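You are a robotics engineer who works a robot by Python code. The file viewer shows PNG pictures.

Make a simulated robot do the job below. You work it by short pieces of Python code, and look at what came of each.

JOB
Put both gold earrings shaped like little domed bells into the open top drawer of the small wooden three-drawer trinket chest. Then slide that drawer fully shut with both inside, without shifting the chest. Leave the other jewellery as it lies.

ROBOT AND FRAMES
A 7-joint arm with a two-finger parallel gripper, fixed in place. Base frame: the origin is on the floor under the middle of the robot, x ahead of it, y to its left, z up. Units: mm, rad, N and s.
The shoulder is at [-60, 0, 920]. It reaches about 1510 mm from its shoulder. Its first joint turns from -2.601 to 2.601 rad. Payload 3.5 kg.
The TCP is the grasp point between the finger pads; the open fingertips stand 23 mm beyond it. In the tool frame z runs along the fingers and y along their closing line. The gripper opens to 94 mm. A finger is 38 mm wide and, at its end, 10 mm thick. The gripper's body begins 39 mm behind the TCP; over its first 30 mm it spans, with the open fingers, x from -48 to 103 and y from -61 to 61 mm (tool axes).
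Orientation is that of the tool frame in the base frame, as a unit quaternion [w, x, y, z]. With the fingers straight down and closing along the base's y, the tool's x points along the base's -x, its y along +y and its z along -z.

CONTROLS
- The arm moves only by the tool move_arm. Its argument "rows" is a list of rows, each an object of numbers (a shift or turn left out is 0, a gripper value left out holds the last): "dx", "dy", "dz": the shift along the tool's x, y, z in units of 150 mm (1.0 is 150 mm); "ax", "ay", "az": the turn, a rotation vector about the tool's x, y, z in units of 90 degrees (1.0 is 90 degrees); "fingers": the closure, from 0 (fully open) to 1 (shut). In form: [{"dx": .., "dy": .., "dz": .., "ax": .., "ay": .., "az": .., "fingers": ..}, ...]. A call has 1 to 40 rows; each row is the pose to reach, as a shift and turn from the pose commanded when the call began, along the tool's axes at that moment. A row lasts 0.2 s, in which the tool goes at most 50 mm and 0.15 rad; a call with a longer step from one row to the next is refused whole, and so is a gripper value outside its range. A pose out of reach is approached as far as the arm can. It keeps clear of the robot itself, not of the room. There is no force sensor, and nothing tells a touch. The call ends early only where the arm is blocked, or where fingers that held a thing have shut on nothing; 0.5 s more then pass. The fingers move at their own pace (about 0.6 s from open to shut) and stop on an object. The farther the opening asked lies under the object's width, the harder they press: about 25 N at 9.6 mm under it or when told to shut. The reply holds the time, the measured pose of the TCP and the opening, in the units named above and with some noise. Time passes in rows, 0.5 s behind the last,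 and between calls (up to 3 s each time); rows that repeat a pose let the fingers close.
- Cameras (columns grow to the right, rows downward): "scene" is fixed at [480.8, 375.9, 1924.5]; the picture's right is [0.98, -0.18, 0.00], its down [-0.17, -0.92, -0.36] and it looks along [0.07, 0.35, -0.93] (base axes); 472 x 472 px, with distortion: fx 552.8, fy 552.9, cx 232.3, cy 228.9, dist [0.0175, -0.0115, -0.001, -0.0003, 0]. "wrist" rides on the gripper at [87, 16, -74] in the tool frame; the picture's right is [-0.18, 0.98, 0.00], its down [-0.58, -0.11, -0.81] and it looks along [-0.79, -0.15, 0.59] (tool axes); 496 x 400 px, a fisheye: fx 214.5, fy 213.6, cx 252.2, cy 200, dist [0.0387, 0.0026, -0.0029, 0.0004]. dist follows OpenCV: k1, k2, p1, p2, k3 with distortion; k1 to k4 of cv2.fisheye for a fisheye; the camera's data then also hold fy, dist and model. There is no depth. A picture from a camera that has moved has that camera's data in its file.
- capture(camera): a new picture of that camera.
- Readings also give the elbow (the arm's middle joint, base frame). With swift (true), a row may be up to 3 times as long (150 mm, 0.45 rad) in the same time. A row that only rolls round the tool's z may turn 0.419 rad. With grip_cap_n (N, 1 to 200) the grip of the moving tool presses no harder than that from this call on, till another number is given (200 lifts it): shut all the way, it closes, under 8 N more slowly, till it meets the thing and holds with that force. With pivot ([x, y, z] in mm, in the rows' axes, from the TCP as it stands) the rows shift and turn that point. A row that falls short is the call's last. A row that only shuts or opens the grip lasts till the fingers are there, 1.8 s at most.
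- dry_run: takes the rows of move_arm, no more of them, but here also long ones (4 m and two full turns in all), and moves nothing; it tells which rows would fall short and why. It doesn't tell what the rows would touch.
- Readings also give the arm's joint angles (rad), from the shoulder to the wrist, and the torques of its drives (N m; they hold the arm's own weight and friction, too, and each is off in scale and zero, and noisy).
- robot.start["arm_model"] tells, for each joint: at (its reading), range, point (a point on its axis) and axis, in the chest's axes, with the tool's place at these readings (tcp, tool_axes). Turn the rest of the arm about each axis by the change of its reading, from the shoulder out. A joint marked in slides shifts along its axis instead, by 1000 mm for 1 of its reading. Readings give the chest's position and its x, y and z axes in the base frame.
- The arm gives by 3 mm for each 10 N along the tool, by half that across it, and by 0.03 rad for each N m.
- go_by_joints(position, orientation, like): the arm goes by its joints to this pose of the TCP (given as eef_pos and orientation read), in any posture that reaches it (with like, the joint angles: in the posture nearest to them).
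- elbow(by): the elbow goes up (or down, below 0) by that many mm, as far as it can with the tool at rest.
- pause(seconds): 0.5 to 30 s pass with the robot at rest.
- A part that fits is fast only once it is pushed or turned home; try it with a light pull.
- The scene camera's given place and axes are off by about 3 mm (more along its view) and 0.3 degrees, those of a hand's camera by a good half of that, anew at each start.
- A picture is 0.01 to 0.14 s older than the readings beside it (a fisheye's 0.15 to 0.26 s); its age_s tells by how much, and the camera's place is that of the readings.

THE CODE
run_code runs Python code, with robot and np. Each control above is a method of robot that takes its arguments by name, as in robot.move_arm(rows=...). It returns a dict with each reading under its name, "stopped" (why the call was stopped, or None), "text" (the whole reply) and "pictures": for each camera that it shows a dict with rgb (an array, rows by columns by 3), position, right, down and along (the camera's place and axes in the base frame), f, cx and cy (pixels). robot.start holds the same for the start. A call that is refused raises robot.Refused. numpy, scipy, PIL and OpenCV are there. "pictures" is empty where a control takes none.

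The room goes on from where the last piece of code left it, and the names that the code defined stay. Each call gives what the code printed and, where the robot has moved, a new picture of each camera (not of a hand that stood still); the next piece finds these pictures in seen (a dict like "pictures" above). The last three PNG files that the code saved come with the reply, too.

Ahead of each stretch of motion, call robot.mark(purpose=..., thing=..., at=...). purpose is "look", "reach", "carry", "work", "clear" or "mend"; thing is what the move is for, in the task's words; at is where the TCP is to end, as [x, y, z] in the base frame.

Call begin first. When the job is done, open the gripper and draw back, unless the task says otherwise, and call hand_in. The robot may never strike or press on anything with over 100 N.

Request:
begin()

```text
The code runs in /workdir/runs/start0.
clock: 0.0
eef_pos: [1021.4, 402.0, 1206.5]
orientation: [0.0, 0.0, 1.0, -0.001]
grip_width: 94.0
joint angles: [-0.354, 1.95, 0.344, 0.358, 0.0, -1.95, 0.354]
joint torques: [0.23, 33.53, 21.24, 7.53, -0.03, -0.12, 0.23]
elbow: [933.3, 365.8, 1340.7]
chest position: [-59.8, 0.5, 919.0]
chest axes: [[1.0, 0.0004, 0.0], [-0.0004, 1.0, -0.0009], [0.0, 0.0009, 1.0]]
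at 0 s; pictures: scene, wrist
```

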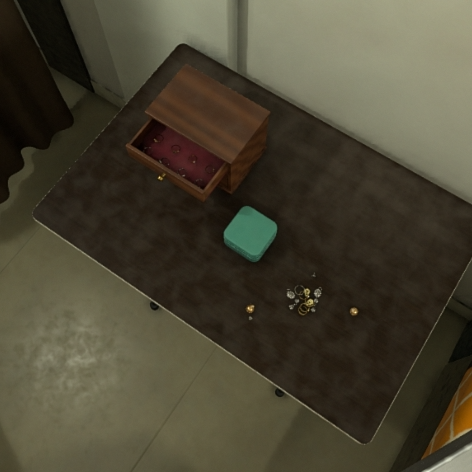

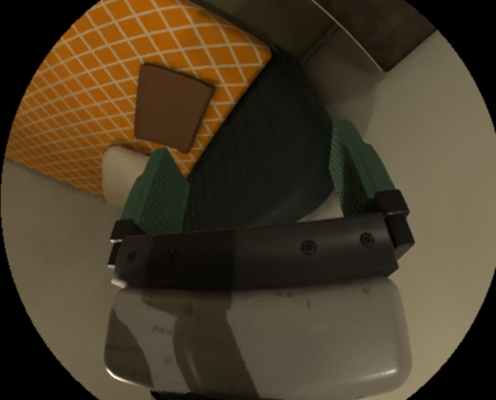

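```python
import cv2, json
from PIL import Image
s=robot.start
for k,v in s.items():
    if k!='pictures': print(k,v)
for c,p in s['pictures'].items():
    print(c,{k:v for k,v in p.items() if k!='rgb'})
im=s['pictures']['scene']['rgb']
def crop(im,x0,y0,x1,y1,k,name,gamma=1.0):
    c=im[y0:y1,x0:x1]
    c=(255*(c/255.)**gamma).astype(np.uint8)
    c=cv2.resize(c,None,fx=k,fy=k,interpolation=cv2.INTER_CUBIC)
    Image.fromarray(c).save(name)
crop(im,230,255,380,345,7,'a.png',0.8)
crop(im,110,50,290,220,6,'b.png',0.7)
crop(im,0,0,472,472,2,'c.png',0.7)
```

```text
stopped None
text clock: 0.0
eef_pos: [1021.4, 402.0, 1206.5]
orientation: [0.0, 0.0, 1.0, -0.001]
grip_width: 94.0
joint angles: [-0.354, 1.95, 0.344, 0.358, 0.0, -1.95, 0.354]
joint torques: [0.23, 33.53, 21.24, 7.53, -0.03, -0.12, 0.23]
elbow: [933.3, 365.8, 1340.7]
chest position: [-59.8, 0.5, 919.0]
chest axes: [[1.0, 0.0004, 0.0], [-0.0004, 1.0, -0.0009], [0.0, 0.0009, 1.0]]
clock 0.0
eef_pos [1021.4, 402.0, 1206.5]
orientation [0.0, 0.0, 1.0, -0.001]
grip_width 94.0
joint angles [-0.354, 1.95, 0.344, 0.358, 0.0, -1.95, 0.354]
joint torques [0.23, 33.53, 21.24, 7.53, -0.03, -0.12, 0.23]
elbow [933.3, 365.8, 1340.7]
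chest position [-59.8, 0.5, 919.0]
chest axes [[1.0, 0.0004, 0.0], [-0.0004, 1.0, -0.0009], [0.0, 0.0009, 1.0]]
arm_model {'at': [-0.35448, 1.95023, 0.34418, 0.35709, 0.00035, -1.94971, 0.355], 'range': [[-2.56563, 2.56563], [0.66323, 2.40855], [0.0, 0.40143], [0.0, 0.40143], [-2.86234, 2.86234], [-2.00713, 2.00713], [-3.00197, 3.00197]], 'point': [[0.0, -0.7, -129.1], [0.0, -0.8, 0.9], [665.8, 245.4, 284.1], [994.2, 366.9, 423.9], [994.2, 366.9, 423.9], [1081.3, 399.1, 460.9], [1081.4, 399.2, 395.9]], 'axis': [[0.0, 0.0009, -1.0], [0.3472, -0.9378, -0.0008], [0.8711, 0.3222, 0.3706], [0.8711, 0.3222, 0.3706], [0.8711, 0.3222, 0.3706], [0.3473, -0.9378, -0.0011], [0.0004, 0.0013, -1.0]], 'slides': [False, False, True, True, False, False, False], 'tcp': [1081.4, 399.3, 288.9], 'tool_axes': [[-1.0, 0.0004, -0.0004], [0.0004, 1.0, 0.0013], [0.0004, 0.0013, -1.0]]}
scene {'position': array([ 480.8,  375.9, 1924.5]), 'right': array([ 0.983 , -0.1836,  0.    ]), 'down': array([-0.1714, -0.9178, -0.3582]), 'along': array([ 0.0658,  0.3521, -0.9336]), 'f': 552.8, 'cx': 232.3, 'cy': 228.9, 'fy': 552.9, 'dist': array([ 0.0175, -0.0115, -0.001 , -0.0003,  0.    ]), 'model': 'radial', 'age_s': 0.039}
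wrist {'position': array([ 934.9,  417.7, 1279.9]), 'right': array([0.1842, 0.9829, 0.    ]), 'down': array([ 0.5807, -0.1088,  0.8069]), 'along': array([ 0.7931, -0.1485, -0.5907]), 'f': 214.5, 'cx': 252.2, 'cy': 200.0, 'fy': 213.6, 'dist': array([ 0.0387,  0.0026, -0.0029,  0.0004]), 'model': 'fisheye', 'age_s': 0.255}
at 0 s; pictures: a.png, b.png, c.png
```

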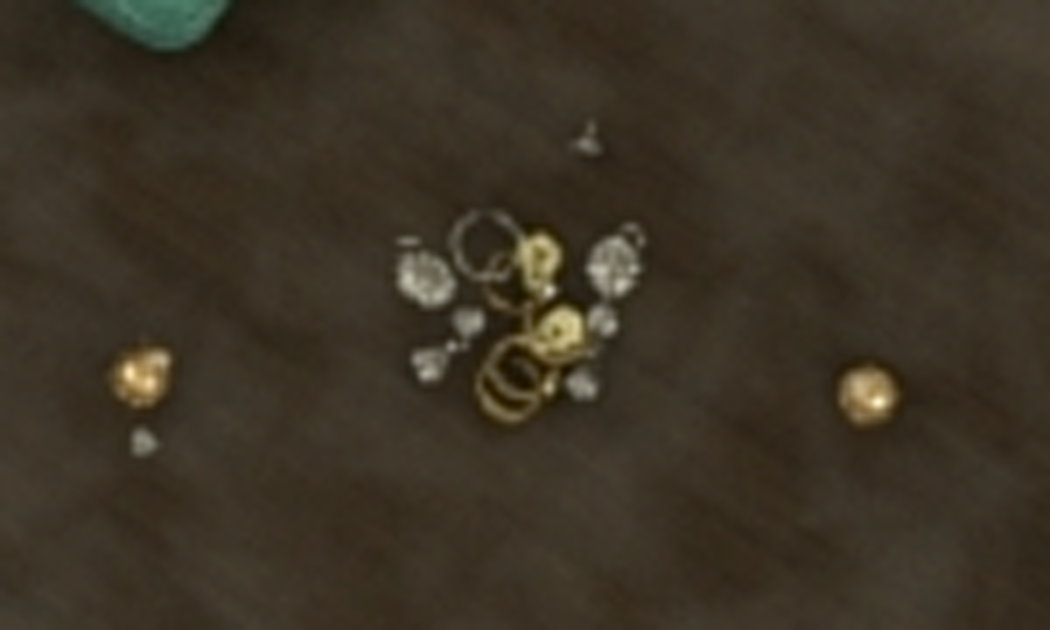

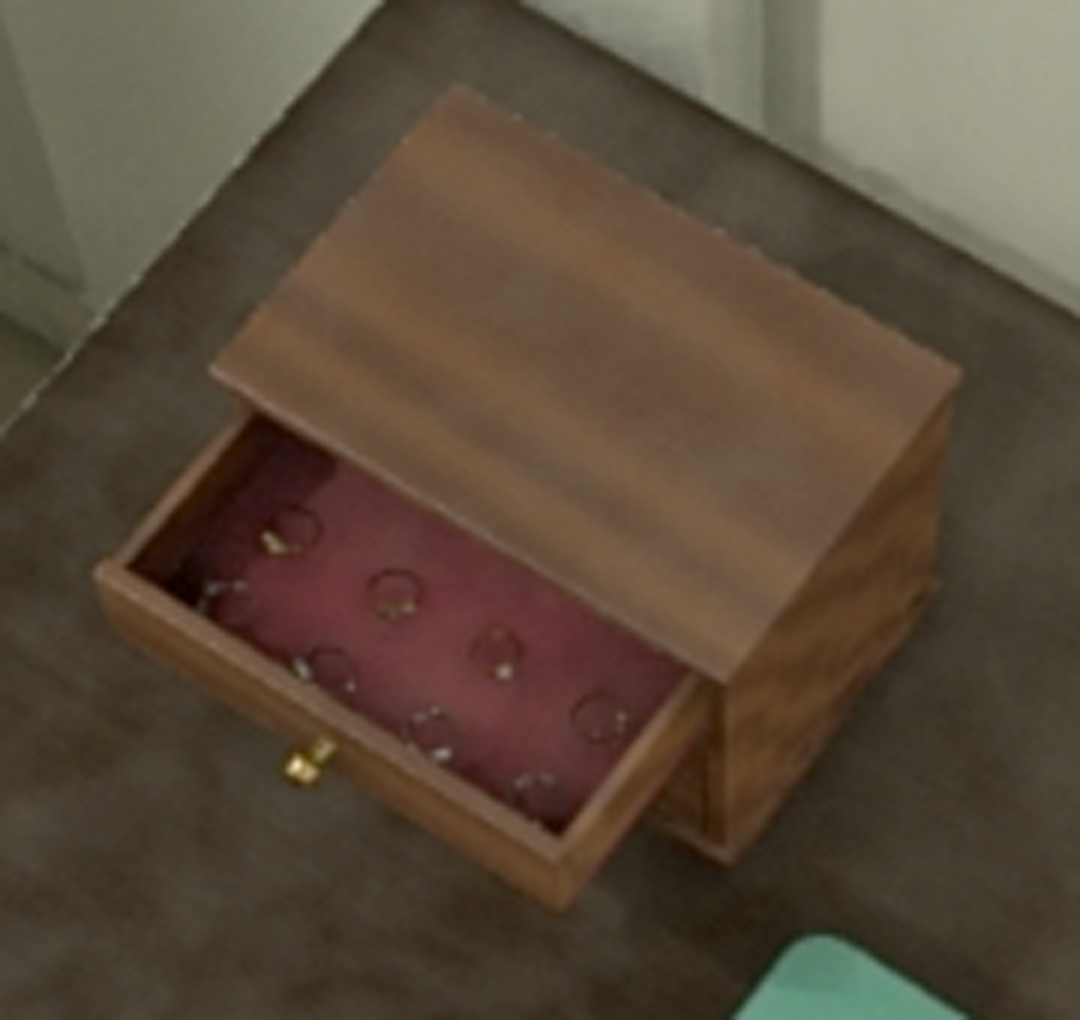

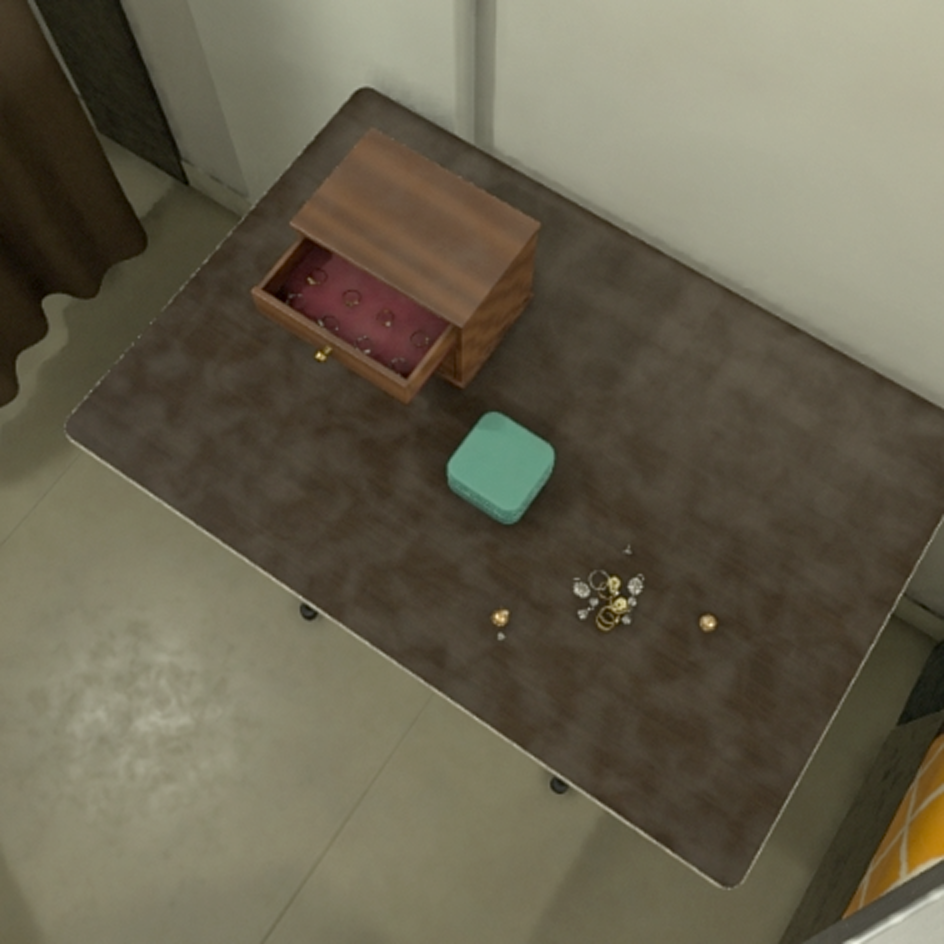

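```python
from scipy.spatial.transform import Rotation as Rot, Slerp
def cap(cam,n=8):
    ims=[];ps=[]
    for i in range(n):
        r=robot.capture(camera=cam); p=r['pictures'][cam]; ims.append(p['rgb'].astype(float)); ps.append(p)
    p=dict(ps[-1]); p['rgbf']=np.mean(ims,0); p['rgb']=np.clip(p['rgbf']+.5,0,255).astype(np.uint8)
    for k in ['position','right','down','along']: p[k]=np.mean([q[k] for q in ps],0)
    p['clock']=r['clock']
    return p
def K(p): return np.array([[p['f'],0,p['cx']],[0,p['fy'],p['cy']],[0,0,1.]])
def Rc(p): return np.array([p['right'],p['down'],p['along']],float).T
def ray(p,uv):
    uv=np.array(uv,float).reshape(-1,1,2)
    if p['model']=='fisheye': n=cv2.fisheye.undistortPoints(uv,K(p),np.array(p['dist'],float))
    else: n=cv2.undistortPoints(uv,K(p),np.array(p['dist'],float))
    n=n.reshape(-1,2); d=np.c_[n,np.ones(len(n))]@Rc(p).T
    d/=np.linalg.norm(d,axis=1)[:,None]
    return d.squeeze()
def onz(p,uv,z):
    d=np.atleast_2d(ray(p,uv)); o=np.array(p['position'])
    return (o+d*((z-o[2])/d[:,2])[:,None]).squeeze()
def proj(p,X):
    X=np.atleast_2d(np.array(X,float)); c=(X-p['position'])@Rc(p)
    if p['model']=='fisheye':
        r=np.hypot(c[:,0],c[:,1]); th=np.arctan2(r,c[:,2]); k=p['dist']
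        td=th*(1+k[0]*th**2+k[1]*th**4+k[2]*th**6+k[3]*th**8)
        return np.c_[p['cx']+p['f']*td*c[:,0]/r,p['cy']+p['fy']*td*c[:,1]/r].squeeze()
    return cv2.projectPoints(c,np.zeros(3),np.zeros(3),K(p),np.array(p['dist'],float))[0].reshape(-1,2).squeeze()
def tri(obs):
    A=np.zeros((3,3));b=np.zeros(3)
    for p,uv in obs:
        d=ray(p,uv); M=np.eye(3)-np.outer(d,d); A+=M;b+=M@p['position']
    X=np.linalg.solve(A,b)
    return X,[np.round(proj(p,X)-uv,1) for p,uv in obs]
np.set_printoptions(precision=2,suppress=True)
S0=cap('scene',12); W0=cap('wrist',6)
print(S0['clock'],W0['clock'])
crop(S0['rgb'],230,255,380,345,7,'a.png',0.8)
crop(W0['rgb'],290,0,460,110,6,'b.png',0.7)
crop(S0['rgb'],320,370,440,472,8,'c.png',0.7)
print(tri([(S0,(366,443.5)),(W0,(386,71))]))
```

```text
Traceback (most recent call last):
  File "code2", line 36, in <module>
    S0=cap('scene',12); W0=cap('wrist',6)
  File "code2", line 8, in cap
    p['clock']=r['clock']
               ~^^^^^^^^^
KeyError: 'clock'
at 0 s; pictures: none, as the robot has not moved
```

```python
def cap(cam,n=8):
    ims=[];ps=[]
    for i in range(n):
        r=robot.capture(camera=cam); p=r['pictures'][cam]; ims.append(p['rgb'].astype(float)); ps.append(p)
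    p=dict(ps[-1]); p['rgbf']=np.mean(ims,0); p['rgb']=np.clip(p['rgbf']+.5,0,255).astype(np.uint8)
    for k in ['position','right','down','along']: p[k]=np.mean([q[k] for q in ps],0)
    p['text']=r['text']; p['sd']=np.std(ims,0).mean()
    return p
S0=cap('scene',10); W0=cap('wrist',4)
print(S0['text'],S0['sd'],W0['sd'])
crop(S0['rgb'],230,255,380,345,7,'a.png',0.8)
crop(W0['rgb'],290,0,460,110,6,'b.png',0.7)
crop(S0['rgb'],320,370,440,472,8,'c.png',0.7)
print(tri([(S0,(366,443.5)),(W0,(386,71))]))
```

```text
taken 0.7770887944784466 1.3222887232821476
(array([ 715.95,  318.75, 1474.81]), [array([189.5,  16.9]), array([-887.4,  352.1])])
at 0 s; pictures: a.png, b.png, c.png
```

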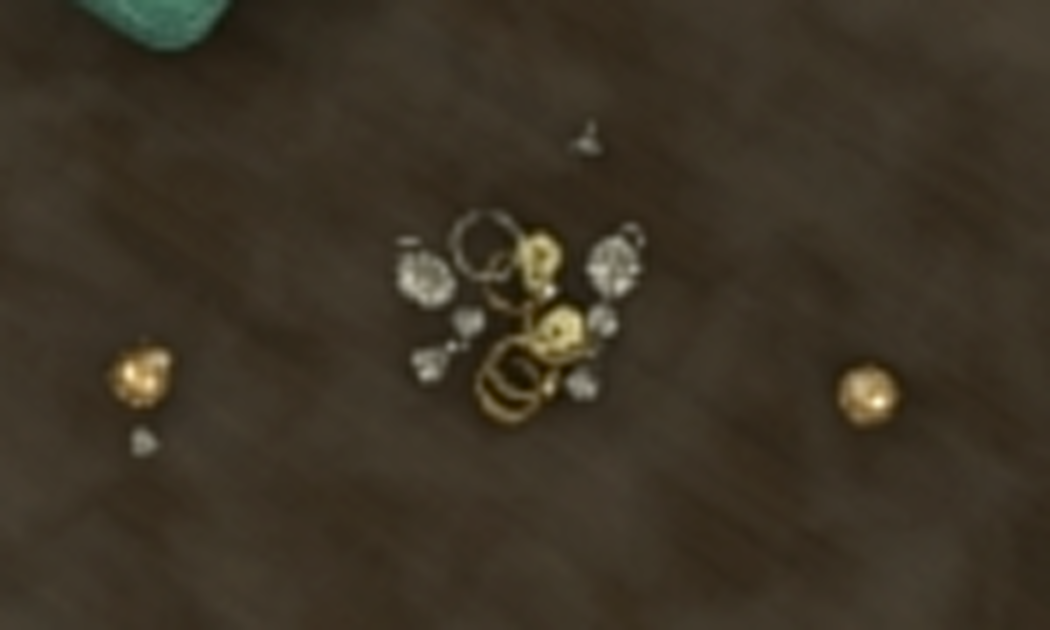

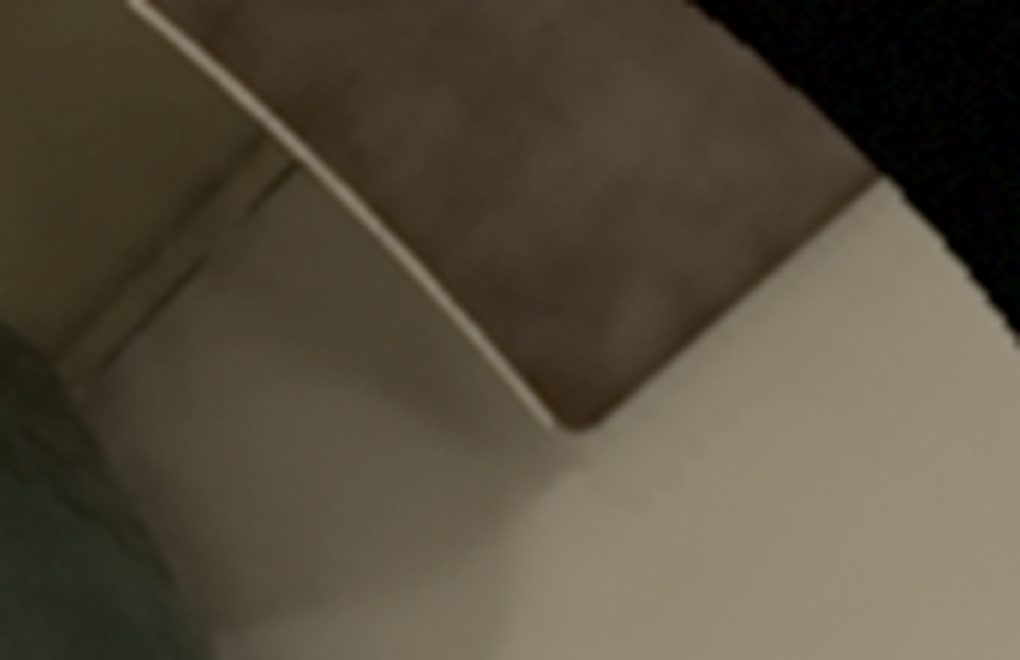

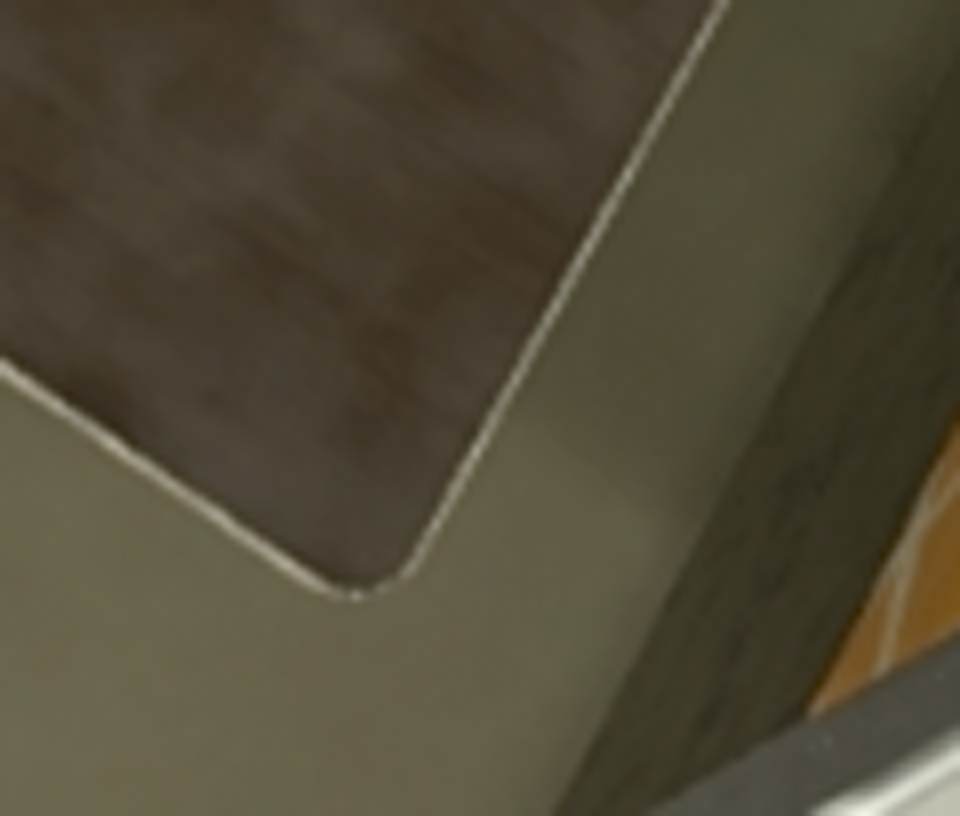

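```python
def fromcrop(x0,y0,k,pts): return (np.array(pts,float)+.5)/k-.5+[x0,y0]
wr=fromcrop(290,0,6,[(140,3),(300,150),(430,288),(550,420)])
wb=fromcrop(290,0,6,[(610,418),(750,290),(878,180)])
sr=fromcrop(320,370,8,[(415,560),(560,290),(720,3)])
sb=fromcrop(0,0,2,[(380,91),(660,252),(940,408)])
sf=fromcrop(0,0,2,[(72,441),(400,666),(720,884)])
for z in [650,700,720,740,760,780,800,850]:
    out=[]
    for s_,w_ in [(sr,wr),(sb,wb)]:
        A=onz(S0,s_,z)[:,:2];B=onz(W0,w_,z)[:,:2]
        d=A[-1]-A[0];d/=np.linalg.norm(d);n=np.array([-d[1],d[0]])
        out.append(((B-A[0])@n,np.degrees(np.arctan2(d[1],d[0]))))
    print(z,out)
```

```text
650 [(array([29.74, 28.3 , 26.68, 29.32]), np.float64(45.326898748853246)), (array([7.66, 5.12, 5.83]), np.float64(-44.859779326212845))]
700 [(array([13.95, 12.63, 11.13, 13.56]), np.float64(45.32689874885327)), (array([2.92, 0.58, 1.24]), np.float64(-44.85977932621284))]
720 [(array([7.63, 6.36, 4.91, 7.26]), np.float64(45.326898748853246)), (array([ 1.03, -1.24, -0.6 ]), np.float64(-44.85977932621283))]
740 [(array([ 1.31,  0.08, -1.31,  0.96]), np.float64(45.32689874885326)), (array([-0.87, -3.05, -2.44]), np.float64(-44.85977932621283))]
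760 [(array([-5.  , -6.19, -7.53, -5.35]), np.float64(45.32689874885327)), (array([-2.77, -4.87, -4.28]), np.float64(-44.85977932621284))]
780 [(array([-11.32, -12.46, -13.75, -11.65]), np.float64(45.326898748853225)), (array([-4.67, -6.68, -6.12]), np.float64(-44.85977932621284))]
800 [(array([-17.64, -18.73, -19.97, -17.95]), np.float64(45.32689874885325)), (array([-6.56, -8.5 , -7.96]), np.float64(-44.85977932621284))]
850 [(array([-33.43, -34.41, -35.52, -33.71]), np.float64(45.32689874885322)), (array([-11.31, -13.04, -12.56]), np.float64(-44.85977932621282))]
at 0 s; pictures: none, as the robot has not moved
```

```python
ZT=740
eA=fromcrop(230,255,7,[(140,378)])[0]; eB=fromcrop(230,255,7,[(868,395)])[0]; stud=fromcrop(230,255,7,[(143,441)])[0]
print('A',eA,onz(S0,eA,ZT+6),'B',eB,onz(S0,eB,ZT+6),'stud',onz(S0,stud,ZT+3))
print('heap',onz(S0,fromcrop(230,255,7,[(425,278),(614,265),(430,365),(510,400),(582,385),(587,142)]),ZT+3))
ch=dict(TFL=(210,370),TFR=(724,678),TBR=(961,372),TBL=(455,84),BFR=(729,865),BBR=(940,588),DTL=(95,573),DTR=(555,858),DBR=(560,911),knob=(303,768),DBL=(108,625))
ch={k:fromcrop(110,50,6,[v])[0] for k,v in ch.items()}
b=onz(S0,ch['BFR'],ZT); print('BFR',b,'BBR',onz(S0,ch['BBR'],ZT))
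for z in [880,890,900,910,920,930]:
    print(z,{k:onz(S0,ch[k],z)[:2].round(0).tolist() for k in ['TFL','TFR','TBR','TBL','DTL','DTR','knob']})
for z in [840,850,860,870]: print(z,onz(S0,ch['DBR'],z))
print('teal',onz(S0,fromcrop(0,0,2,[(447,467),(495,411),(555,458),(508,510)]),ZT+45))
print('table',onz(S0,fromcrop(0,0,2,[(64,432),(366,86),(731,888)]),ZT))
crop(S0['rgb'],110,50,290,220,6,'b.png',0.7)
crop(S0['rgb'],238,296,264,326,30,'a.png',0.8)
crop(S0['rgb'],340,296,366,326,30,'c.png',0.8)
```

```text
A [249.57 308.57] [566.71 632.   746.  ] B [353.57 311.  ] [786.38 585.62 746.  ] stud [564.   613.17 743.  ]
heap [[660.74 647.43 743.  ]
 [719.82 640.65 743.  ]
 [656.16 620.16 743.  ]
 [678.04 604.9  743.  ]
 [701.02 605.39 743.  ]
 [720.92 681.11 743.  ]]
BFR [577.73 910.18 740.  ] BBR [ 684.26 1015.5   740.  ]
880 {'TFL': [416.0, 1078.0], 'TFR': [578.0, 919.0], 'TBR': [686.0, 1026.0], 'TBL': [523.0, 1186.0], 'DTL': [364.0, 1001.0], 'DTR': [508.0, 861.0], 'knob': [427.0, 911.0]}
890 {'TFL': [416.0, 1071.0], 'TFR': [577.0, 913.0], 'TBR': [684.0, 1020.0], 'TBL': [523.0, 1178.0], 'DTL': [365.0, 995.0], 'DTR': [507.0, 856.0], 'knob': [427.0, 906.0]}
900 {'TFL': [417.0, 1064.0], 'TFR': [576.0, 908.0], 'TBR': [682.0, 1014.0], 'TBL': [523.0, 1171.0], 'DTL': [367.0, 989.0], 'DTR': [507.0, 851.0], 'knob': [428.0, 901.0]}
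910 {'TFL': [418.0, 1057.0], 'TFR': [575.0, 903.0], 'TBR': [680.0, 1008.0], 'TBL': [522.0, 1163.0], 'DTL': [368.0, 983.0], 'DTR': [507.0, 847.0], 'knob': [428.0, 896.0]}
920 {'TFL': [418.0, 1051.0], 'TFR': [574.0, 898.0], 'TBR': [678.0, 1001.0], 'TBL': [522.0, 1155.0], 'DTL': [369.0, 977.0], 'DTR': [507.0, 842.0], 'knob': [429.0, 890.0]}
930 {'TFL': [419.0, 1044.0], 'TFR': [573.0, 893.0], 'TBR': [676.0, 995.0], 'TBL': [521.0, 1147.0], 'DTL': [370.0, 971.0], 'DTR': [506.0, 837.0], 'knob': [429.0, 885.0]}
840 [506.95 858.42 840.  ]
850 [506.71 853.97 850.  ]
860 [506.47 849.52 860.  ]
870 [506.22 845.07 870.  ]
teal [[539.65 799.23 785.  ]
 [604.53 855.37 785.  ]
 [658.74 787.77 785.  ]
 [595.82 738.08 785.  ]]
table [[ 114.76  939.5   740.  ]
 [ 532.49 1361.2   740.  ]
 [ 740.61  322.87  740.  ]]
at 0 s; pictures: b.png, a.png, c.png
```

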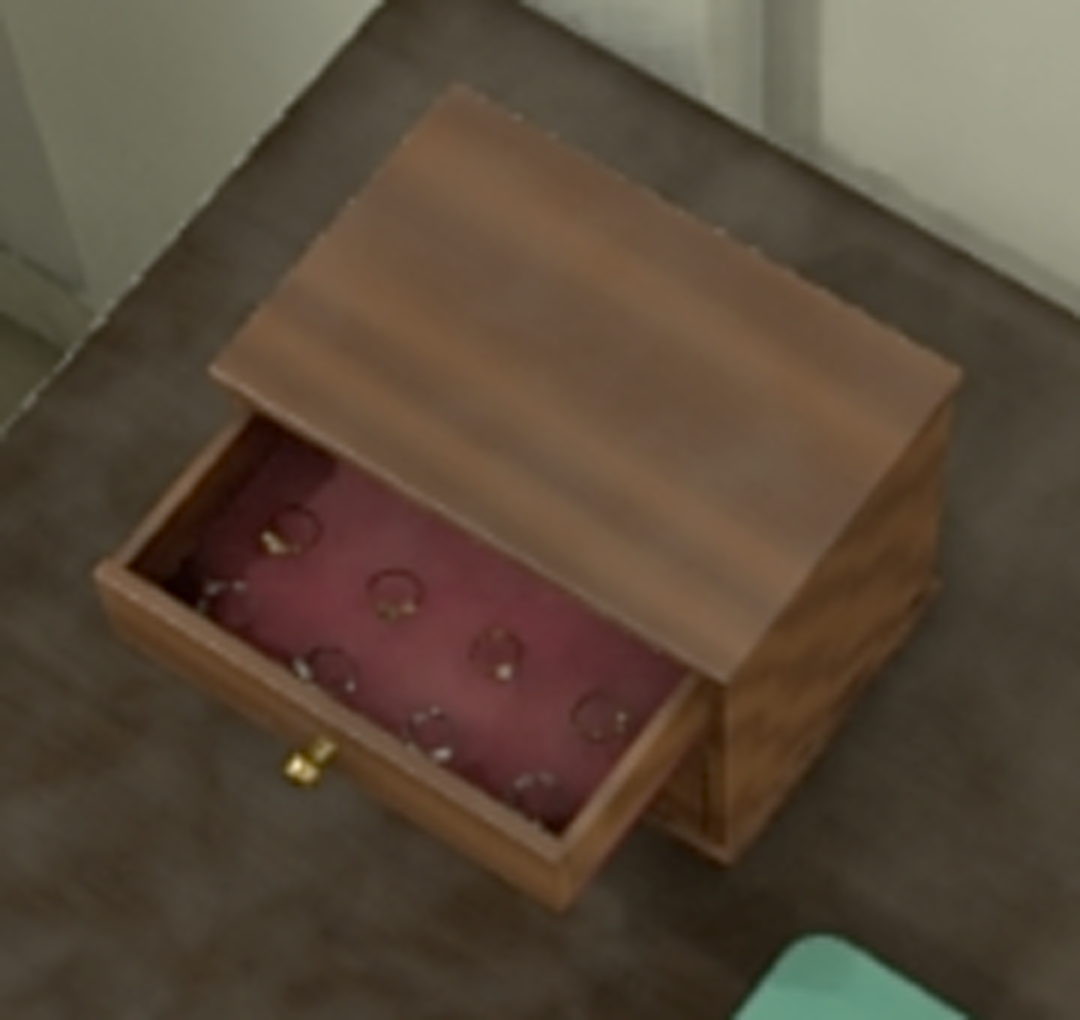

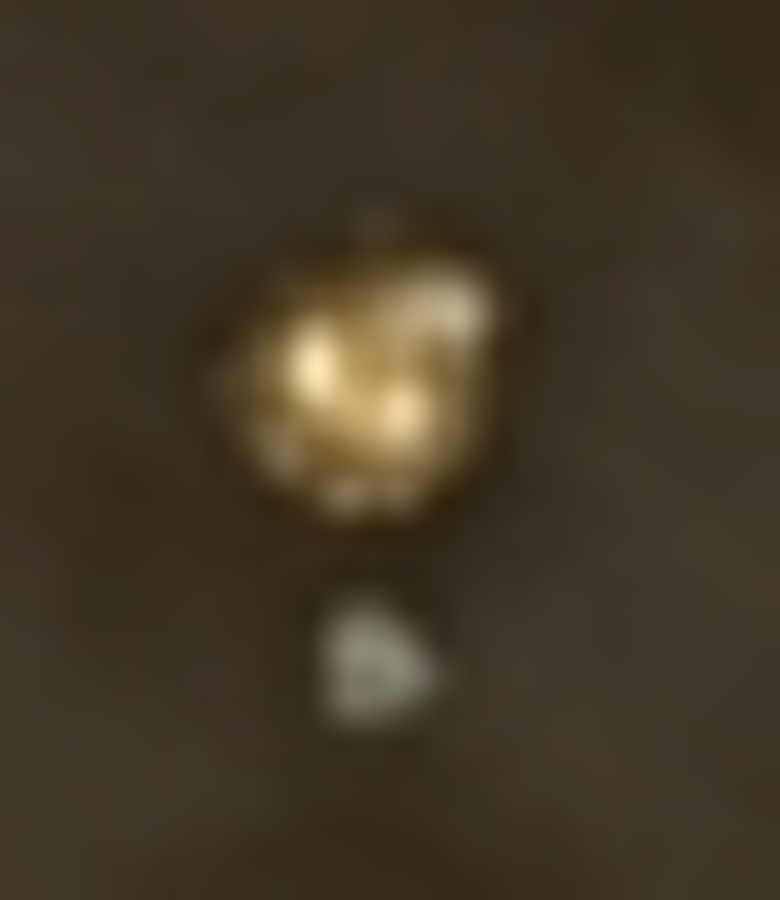

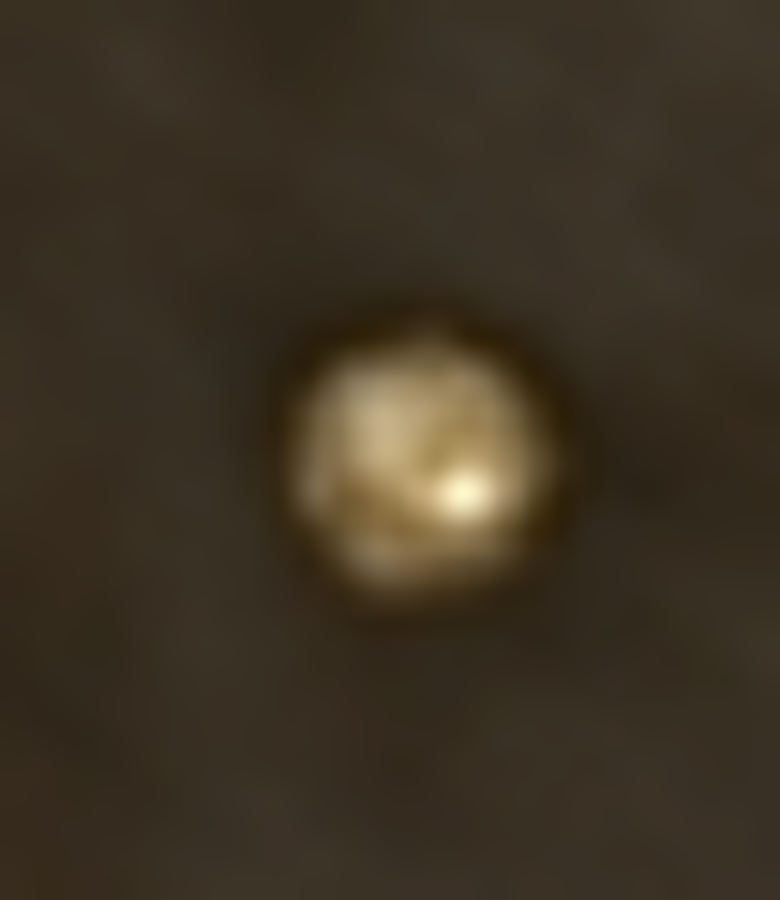

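```python
def Rdown(psi,tilt=0):
    # psi: heading in deg; tilt>0: fingers lean toward the heading
    return Rot.from_euler('z',psi,degrees=True)*Rot.from_euler('y',180-tilt,degrees=True)
def q2R(q): return Rot.from_quat([q[1],q[2],q[3],q[0]])
cmd=dict(p=np.array(robot.start['eef_pos'],float),R=q2R(robot.start['orientation']),w=94.)
def torows(poses):
    rows=[];Ri=cmd['R'].inv()
    for p,R,w in poses:
        d=Ri.apply(np.array(p)-cmd['p'])/150; a=(Ri*R).as_rotvec()/(np.pi/2)
        rows.append(dict(dx=float(d[0]),dy=float(d[1]),dz=float(d[2]),ax=float(a[0]),ay=float(a[1]),az=float(a[2]),fingers=float(np.clip(1-w/94,0,1))))
    return rows
def plan(pts,R=None,w=None,step=42,rstep=0.12,nmin=2,rspan=(0,1),wspan=(0,1)):
    # B-spline through control points (first = current), eased speed
    from scipy.interpolate import BSpline
    P=np.array([cmd['p']]+[list(x) for x in pts],float); k=min(2,len(P)-1)
    t=np.r_[[0]*k,np.linspace(0,1,len(P)-k+1),[1]*k]
    C=BSpline(t,P,k)(np.linspace(0,1,800)); L=np.r_[0,np.cumsum(np.linalg.norm(np.diff(C,axis=0),axis=1))]
    R=cmd['R'] if R is None else R; w=cmd['w'] if w is None else w
    ang=(cmd['R'].inv()*R).magnitude()/(rspan[1]-rspan[0])
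    n=max(nmin,int(np.ceil(max(L[-1]/step,ang/rstep)*1.34)))
    tt=np.linspace(0,1,401); v=np.minimum(1,np.minimum(tt,1-tt)/0.25); sc=np.r_[0,np.cumsum((v[1:]+v[:-1])/2)]; sc/=sc[-1]
    sl=Slerp([0,1],Rot.concatenate([cmd['R'],R])); out=[]
    for i in range(1,n+1):
        s=np.interp(i/n,tt,sc)
        p=np.array([np.interp(s*L[-1],L,C[:,j]) for j in range(3)])
        f=lambda sp: float(np.clip((s-sp[0])/(sp[1]-sp[0]),0,1))
        out.append((p,sl(f(rspan)),cmd['w']+(w-cmd['w'])*f(wspan)))
    return out
log=[]
def run(poses,**kw):
    r=robot.move_arm(rows=torows(poses),**kw)
    cmd['p'],cmd['R'],cmd['w']=np.array(poses[-1][0],float),poses[-1][1],poses[-1][2]
    log.append(r)
    print(r['text']); print('stopped',r['stopped'],'err',np.array(r['eef_pos'])-cmd['p'],'rot err deg',np.degrees((q2R(r['orientation'])*cmd['R'].inv()).as_rotvec()))
    return r
U=np.array([1,1,0])/2**.5; V=np.array([-1,1,0])/2**.5; Z=np.array([0,0,1.])
tgt=np.array([786.4,585.6,860])
ps=plan([[800,575,1020],tgt],Rdown(45),54)
print(len(ps),robot.dry_run(rows=torows(ps))['text'])
robot.mark(purpose='reach',thing='first gold bell earring',at=[786.4,585.6,765])
r=run(ps)
W1=cap('wrist',4); S1=cap('scene',4)
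crop(W1['rgb'],0,0,496,400,2,'a.png',0.8)
print(proj(W1,[786.4,585.6,746]),proj(W1,[566.7,632,746]))
```

```text
16 would fall short: row 4, 5, 6, 7, 8, 9, 10, 11, 12, 13, 14, 15, 16 (row 4: the arm would meet the robot's body; short by 36.0 mm and 0.052 rad; another posture of the arm reaches the last pose)
clock: 1.8
eef_pos: [990.8, 423.8, 1181.2]
orientation: [0.0, -0.038, 0.999, -0.002]
grip_width: 86.8
joint angles: [-0.382, 1.937, 0.33, 0.344, -0.003, -1.937, 0.307]
joint torques: [0.05, 33.04, 20.37, 8.06, -0.06, -0.13, 0.24]
elbow: [903.0, 386.9, 1317.9]
out of reach, approached as far as the arm can: row 4 (row 4: the arm would meet the robot's body; short by 32.0 mm and 0.052 rad)
joints allow a turn about the tool's z of: [2.618, 0.0]
chest position: [-59.9, 0.5, 919.0]
chest axes: [[1.0, 0.0001, 0.0001], [-0.0001, 1.0, -0.0009], [-0.0001, 0.0009, 1.0]]
stopped None err [ 204.4 -161.8  321.2] rot err deg [ -0.22  -0.09 -40.64]
[327.78 -61.87] [ 343.43 -146.72]
at 2 s; pictures: scene, wrist, a.png
```

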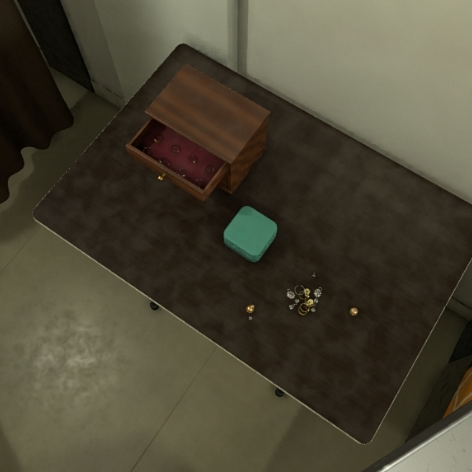

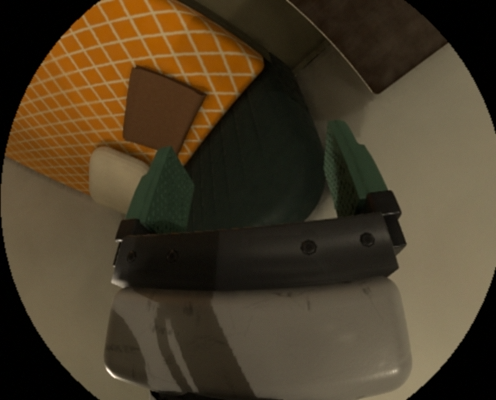

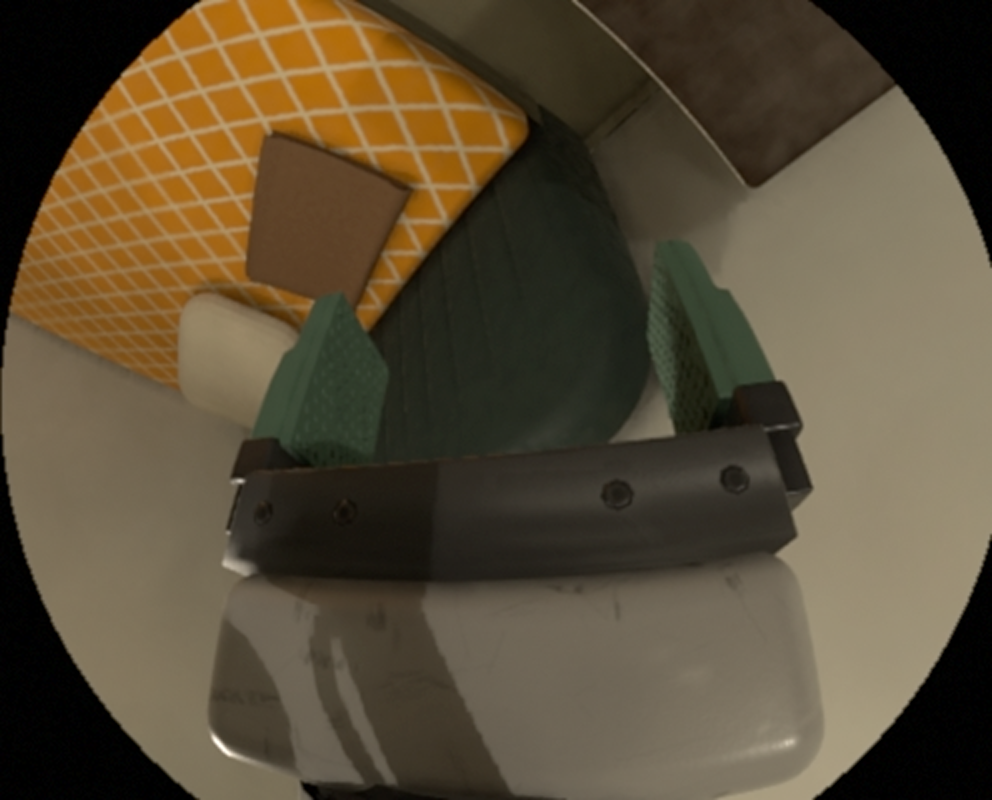

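```python
cmd['p']=np.array(r['eef_pos'],float); cmd['R']=Rdown(45-40.64); cmd['w']=86.8
print([ (p.round(1),np.degrees((R*Rdown(0).inv()).as_rotvec()[2]).round(2),round(w,1)) for p,R,w in ps[:4]])
for sp in [(0.1,1),(0.2,1),(0.3,1),(0.4,1),(0.5,1),(0.6,1)]:
    ps2=plan([[800,575,1020],tgt],Rdown(45),54,rspan=sp)
    print(sp,len(ps2),robot.dry_run(rows=torows(ps2))['text'])
print(robot.dry_run(rows=torows(ps2)))
```

```text
[(array([1018.2,  404.5, 1203.8]), np.float64(0.47), 93.6), (array([1008.6,  412. , 1195.6]), np.float64(1.88), 92.3), (array([ 992.7,  424.4, 1181.7]), np.float64(4.22), 90.2), (array([ 970.8,  441.6, 1161.7]), np.float64(7.5), 87.3)]
(0.1, 1) 14 every row is in reach
(0.2, 1) 14 every row is in reach
(0.3, 1) 14 every row is in reach
(0.4, 1) 14 every row is in reach
(0.5, 1) 16 every row is in reach
(0.6, 1) 20 every row is in reach
{'stopped': None, 'text': 'every row is in reach', 'every row is in reach': '', 'pictures': {}}
at 2 s; pictures: scene, wrist
```

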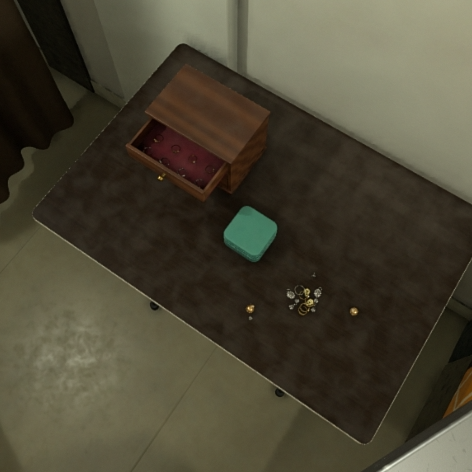

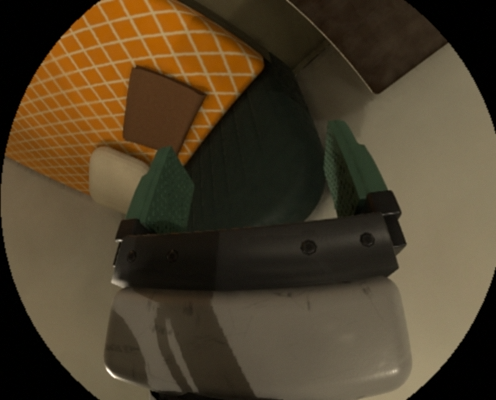

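```python
_run=run
def run(poses,**kw):
    t=robot.dry_run(rows=torows(poses))['text']
    if not t.startswith('every row is in reach'): raise RuntimeError(t)
    return _run(poses,**kw)
robot.mark(purpose='reach',thing='first gold bell earring',at=[786.4,585.6,765])
r=run(plan([[800,575,1020],tgt],Rdown(45),54,rspan=(0.4,1)))
W1b=W1
W1=cap('wrist',4); S1=cap('scene',4)
crop(W1['rgb'],150,0,450,170,4,'a.png',0.8)
print(proj(W1,[786.4,585.6,746]),proj(W1,[566.7,632,746]))
```

```text
clock: 5.2
eef_pos: [783.4, 585.5, 862.4]
orientation: [0.0, -0.383, 0.924, -0.001]
grip_width: 54.0
joint angles: [-0.606, 1.682, 0.241, 0.251, -0.002, -1.682, -0.18]
joint torques: [-0.1, 30.74, 5.62, 1.75, 0.14, -0.25, 0.13]
elbow: [704.6, 526.9, 1023.0]
joints allow a turn about the tool's z of: [3.142, -2.793]
chest position: [-60.0, 0.8, 919.0]
chest axes: [[1.0, 0.0, 0.0002], [0.0, 1.0, -0.0012], [-0.0002, 0.0012, 1.0]]
stopped None err [-3.  -0.1  2.4] rot err deg [-0.11 -0.04  0.03]
[250.77  95.36] [448.63 -30.66]
at 5 s; pictures: scene, wrist, a.png
```

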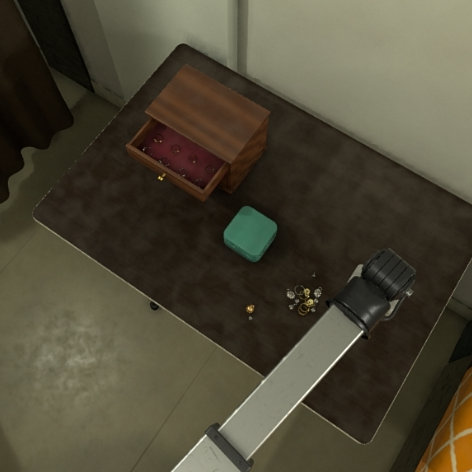

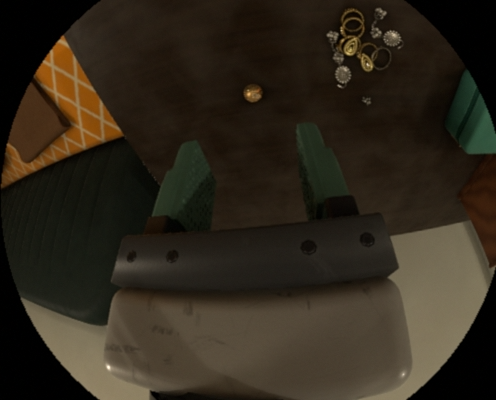

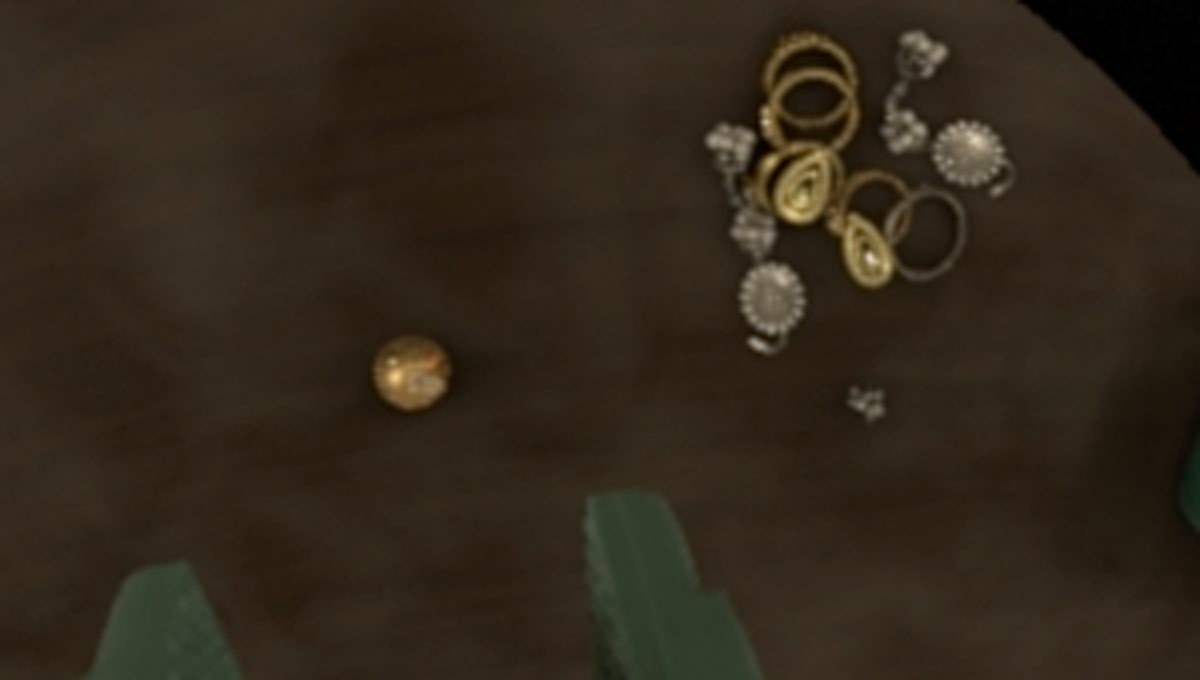

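```python
pairs={'B':((868,395),(413,373)),'disc1':((614,265),(773,298)),'disc2':((425,278),(969,153)),'c1':((430,365),(921,54)),'c2':((468,321),(904,131)),'c3':((582,385),(730,147)),'c4':((602,322),(754,231)),'stud':((587,142),(868,403)),'ring':((487,245),(925,233))}
for k,(a,b) in pairs.items():
    print(k,tri([(S0,fromcrop(230,255,7,[a])[0]),(W1,fromcrop(150,0,4,[b])[0])]))
print(W1['position'],r['pictures']['wrist']['position'] if r['pictures'] else None)
crop(W1['rgb'],233,73,273,113,20,'a.png',0.8)
```

```text
B (array([790.09, 589.36, 729.49]), [array([-0.3, -0.3]), array([-1.,  0.])])
disc1 (array([717.52, 638.86, 747.6 ]), [array([-0.5,  0.4]), array([-0.4,  1.6])])
disc2 (array([659.35, 645.54, 747.82]), [array([-0.2,  0.4]), array([0.1, 1.1])])
c1 (array([654.73, 618.14, 752.18]), [array([0. , 0.1]), array([0. , 0.2])])
c2 (array([668.98, 629.05, 751.52]), [array([-0.1,  0.4]), array([0.2, 1. ])])
c3 (array([698.81, 603.07, 754.38]), [array([0. , 0.1]), array([0. , 0.2])])
c4 (array([708.94, 620.75, 753.59]), [array([-0.3,  0.4]), array([-0. ,  1.2])])
stud (array([718.82, 679.7 , 746.4 ]), [array([-0.5,  0.3]), array([-0.6,  1.3])])
ring (array([680.17, 651.83, 749.94]), [array([-0.3,  0.4]), array([-0.1,  1.2])])
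[709.7 535.  935.4] None
at 5 s; pictures: a.png
```

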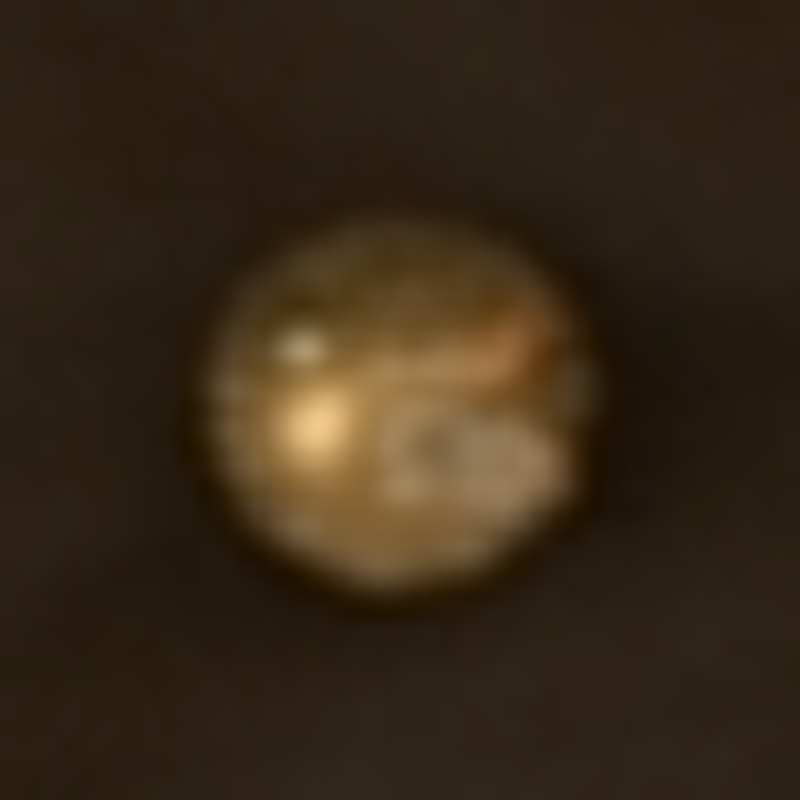

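```python
uvB1=fromcrop(233,73,20,[(400,405)])[0]
for z in [742,746,750,754]: print(z,onz(W1,uvB1,z))
rr=robot.capture(camera='wrist'); 
# commanded pose is offset since the early stop: take it from the camera's measured place
cmd['p']=np.array(r['eef_pos'],float)
pB=onz(W1,uvB1,749)
robot.mark(purpose='reach',thing='first gold bell earring',at=[float(pB[0]),float(pB[1]),768])
r=run(plan([[pB[0],pB[1],800]],None,46,step=25))
W2=cap('wrist',4)
crop(W2['rgb'],170,0,470,170,4,'a.png',0.8)
c=proj(W2,pB).astype(int);print(c)
crop(W2['rgb'],c[0]-25,c[1]-25,c[0]+25,c[1]+25,16,'b.png',0.8)
```

```text
742 [784.77 586.49 742.  ]
746 [783.22 585.42 746.  ]
750 [781.67 584.36 750.  ]
754 [780.11 583.29 754.  ]
clock: 6.4
eef_pos: [784.9, 584.5, 799.0]
orientation: [0.0, -0.382, 0.924, -0.002]
grip_width: 47.1
joint angles: [-0.606, 1.621, 0.237, 0.25, -0.003, -1.623, -0.178]
joint torques: [-0.08, 30.77, 3.02, 1.9, -0.04, -0.18, 0.17]
elbow: [701.9, 527.5, 968.2]
joints allow a turn about the tool's z of: [3.142, -2.793]
chest position: [-60.0, 0.8, 919.0]
chest axes: [[1.0, 0.0, 0.0002], [0.0, 1.0, -0.0012], [-0.0002, 0.0012, 1.0]]
stopped None err [ 2.84 -0.12 -1.  ] rot err deg [-0.21 -0.09 -0.08]
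[252 128]
at 6 s; pictures: scene, wrist, a.png, b.png
```

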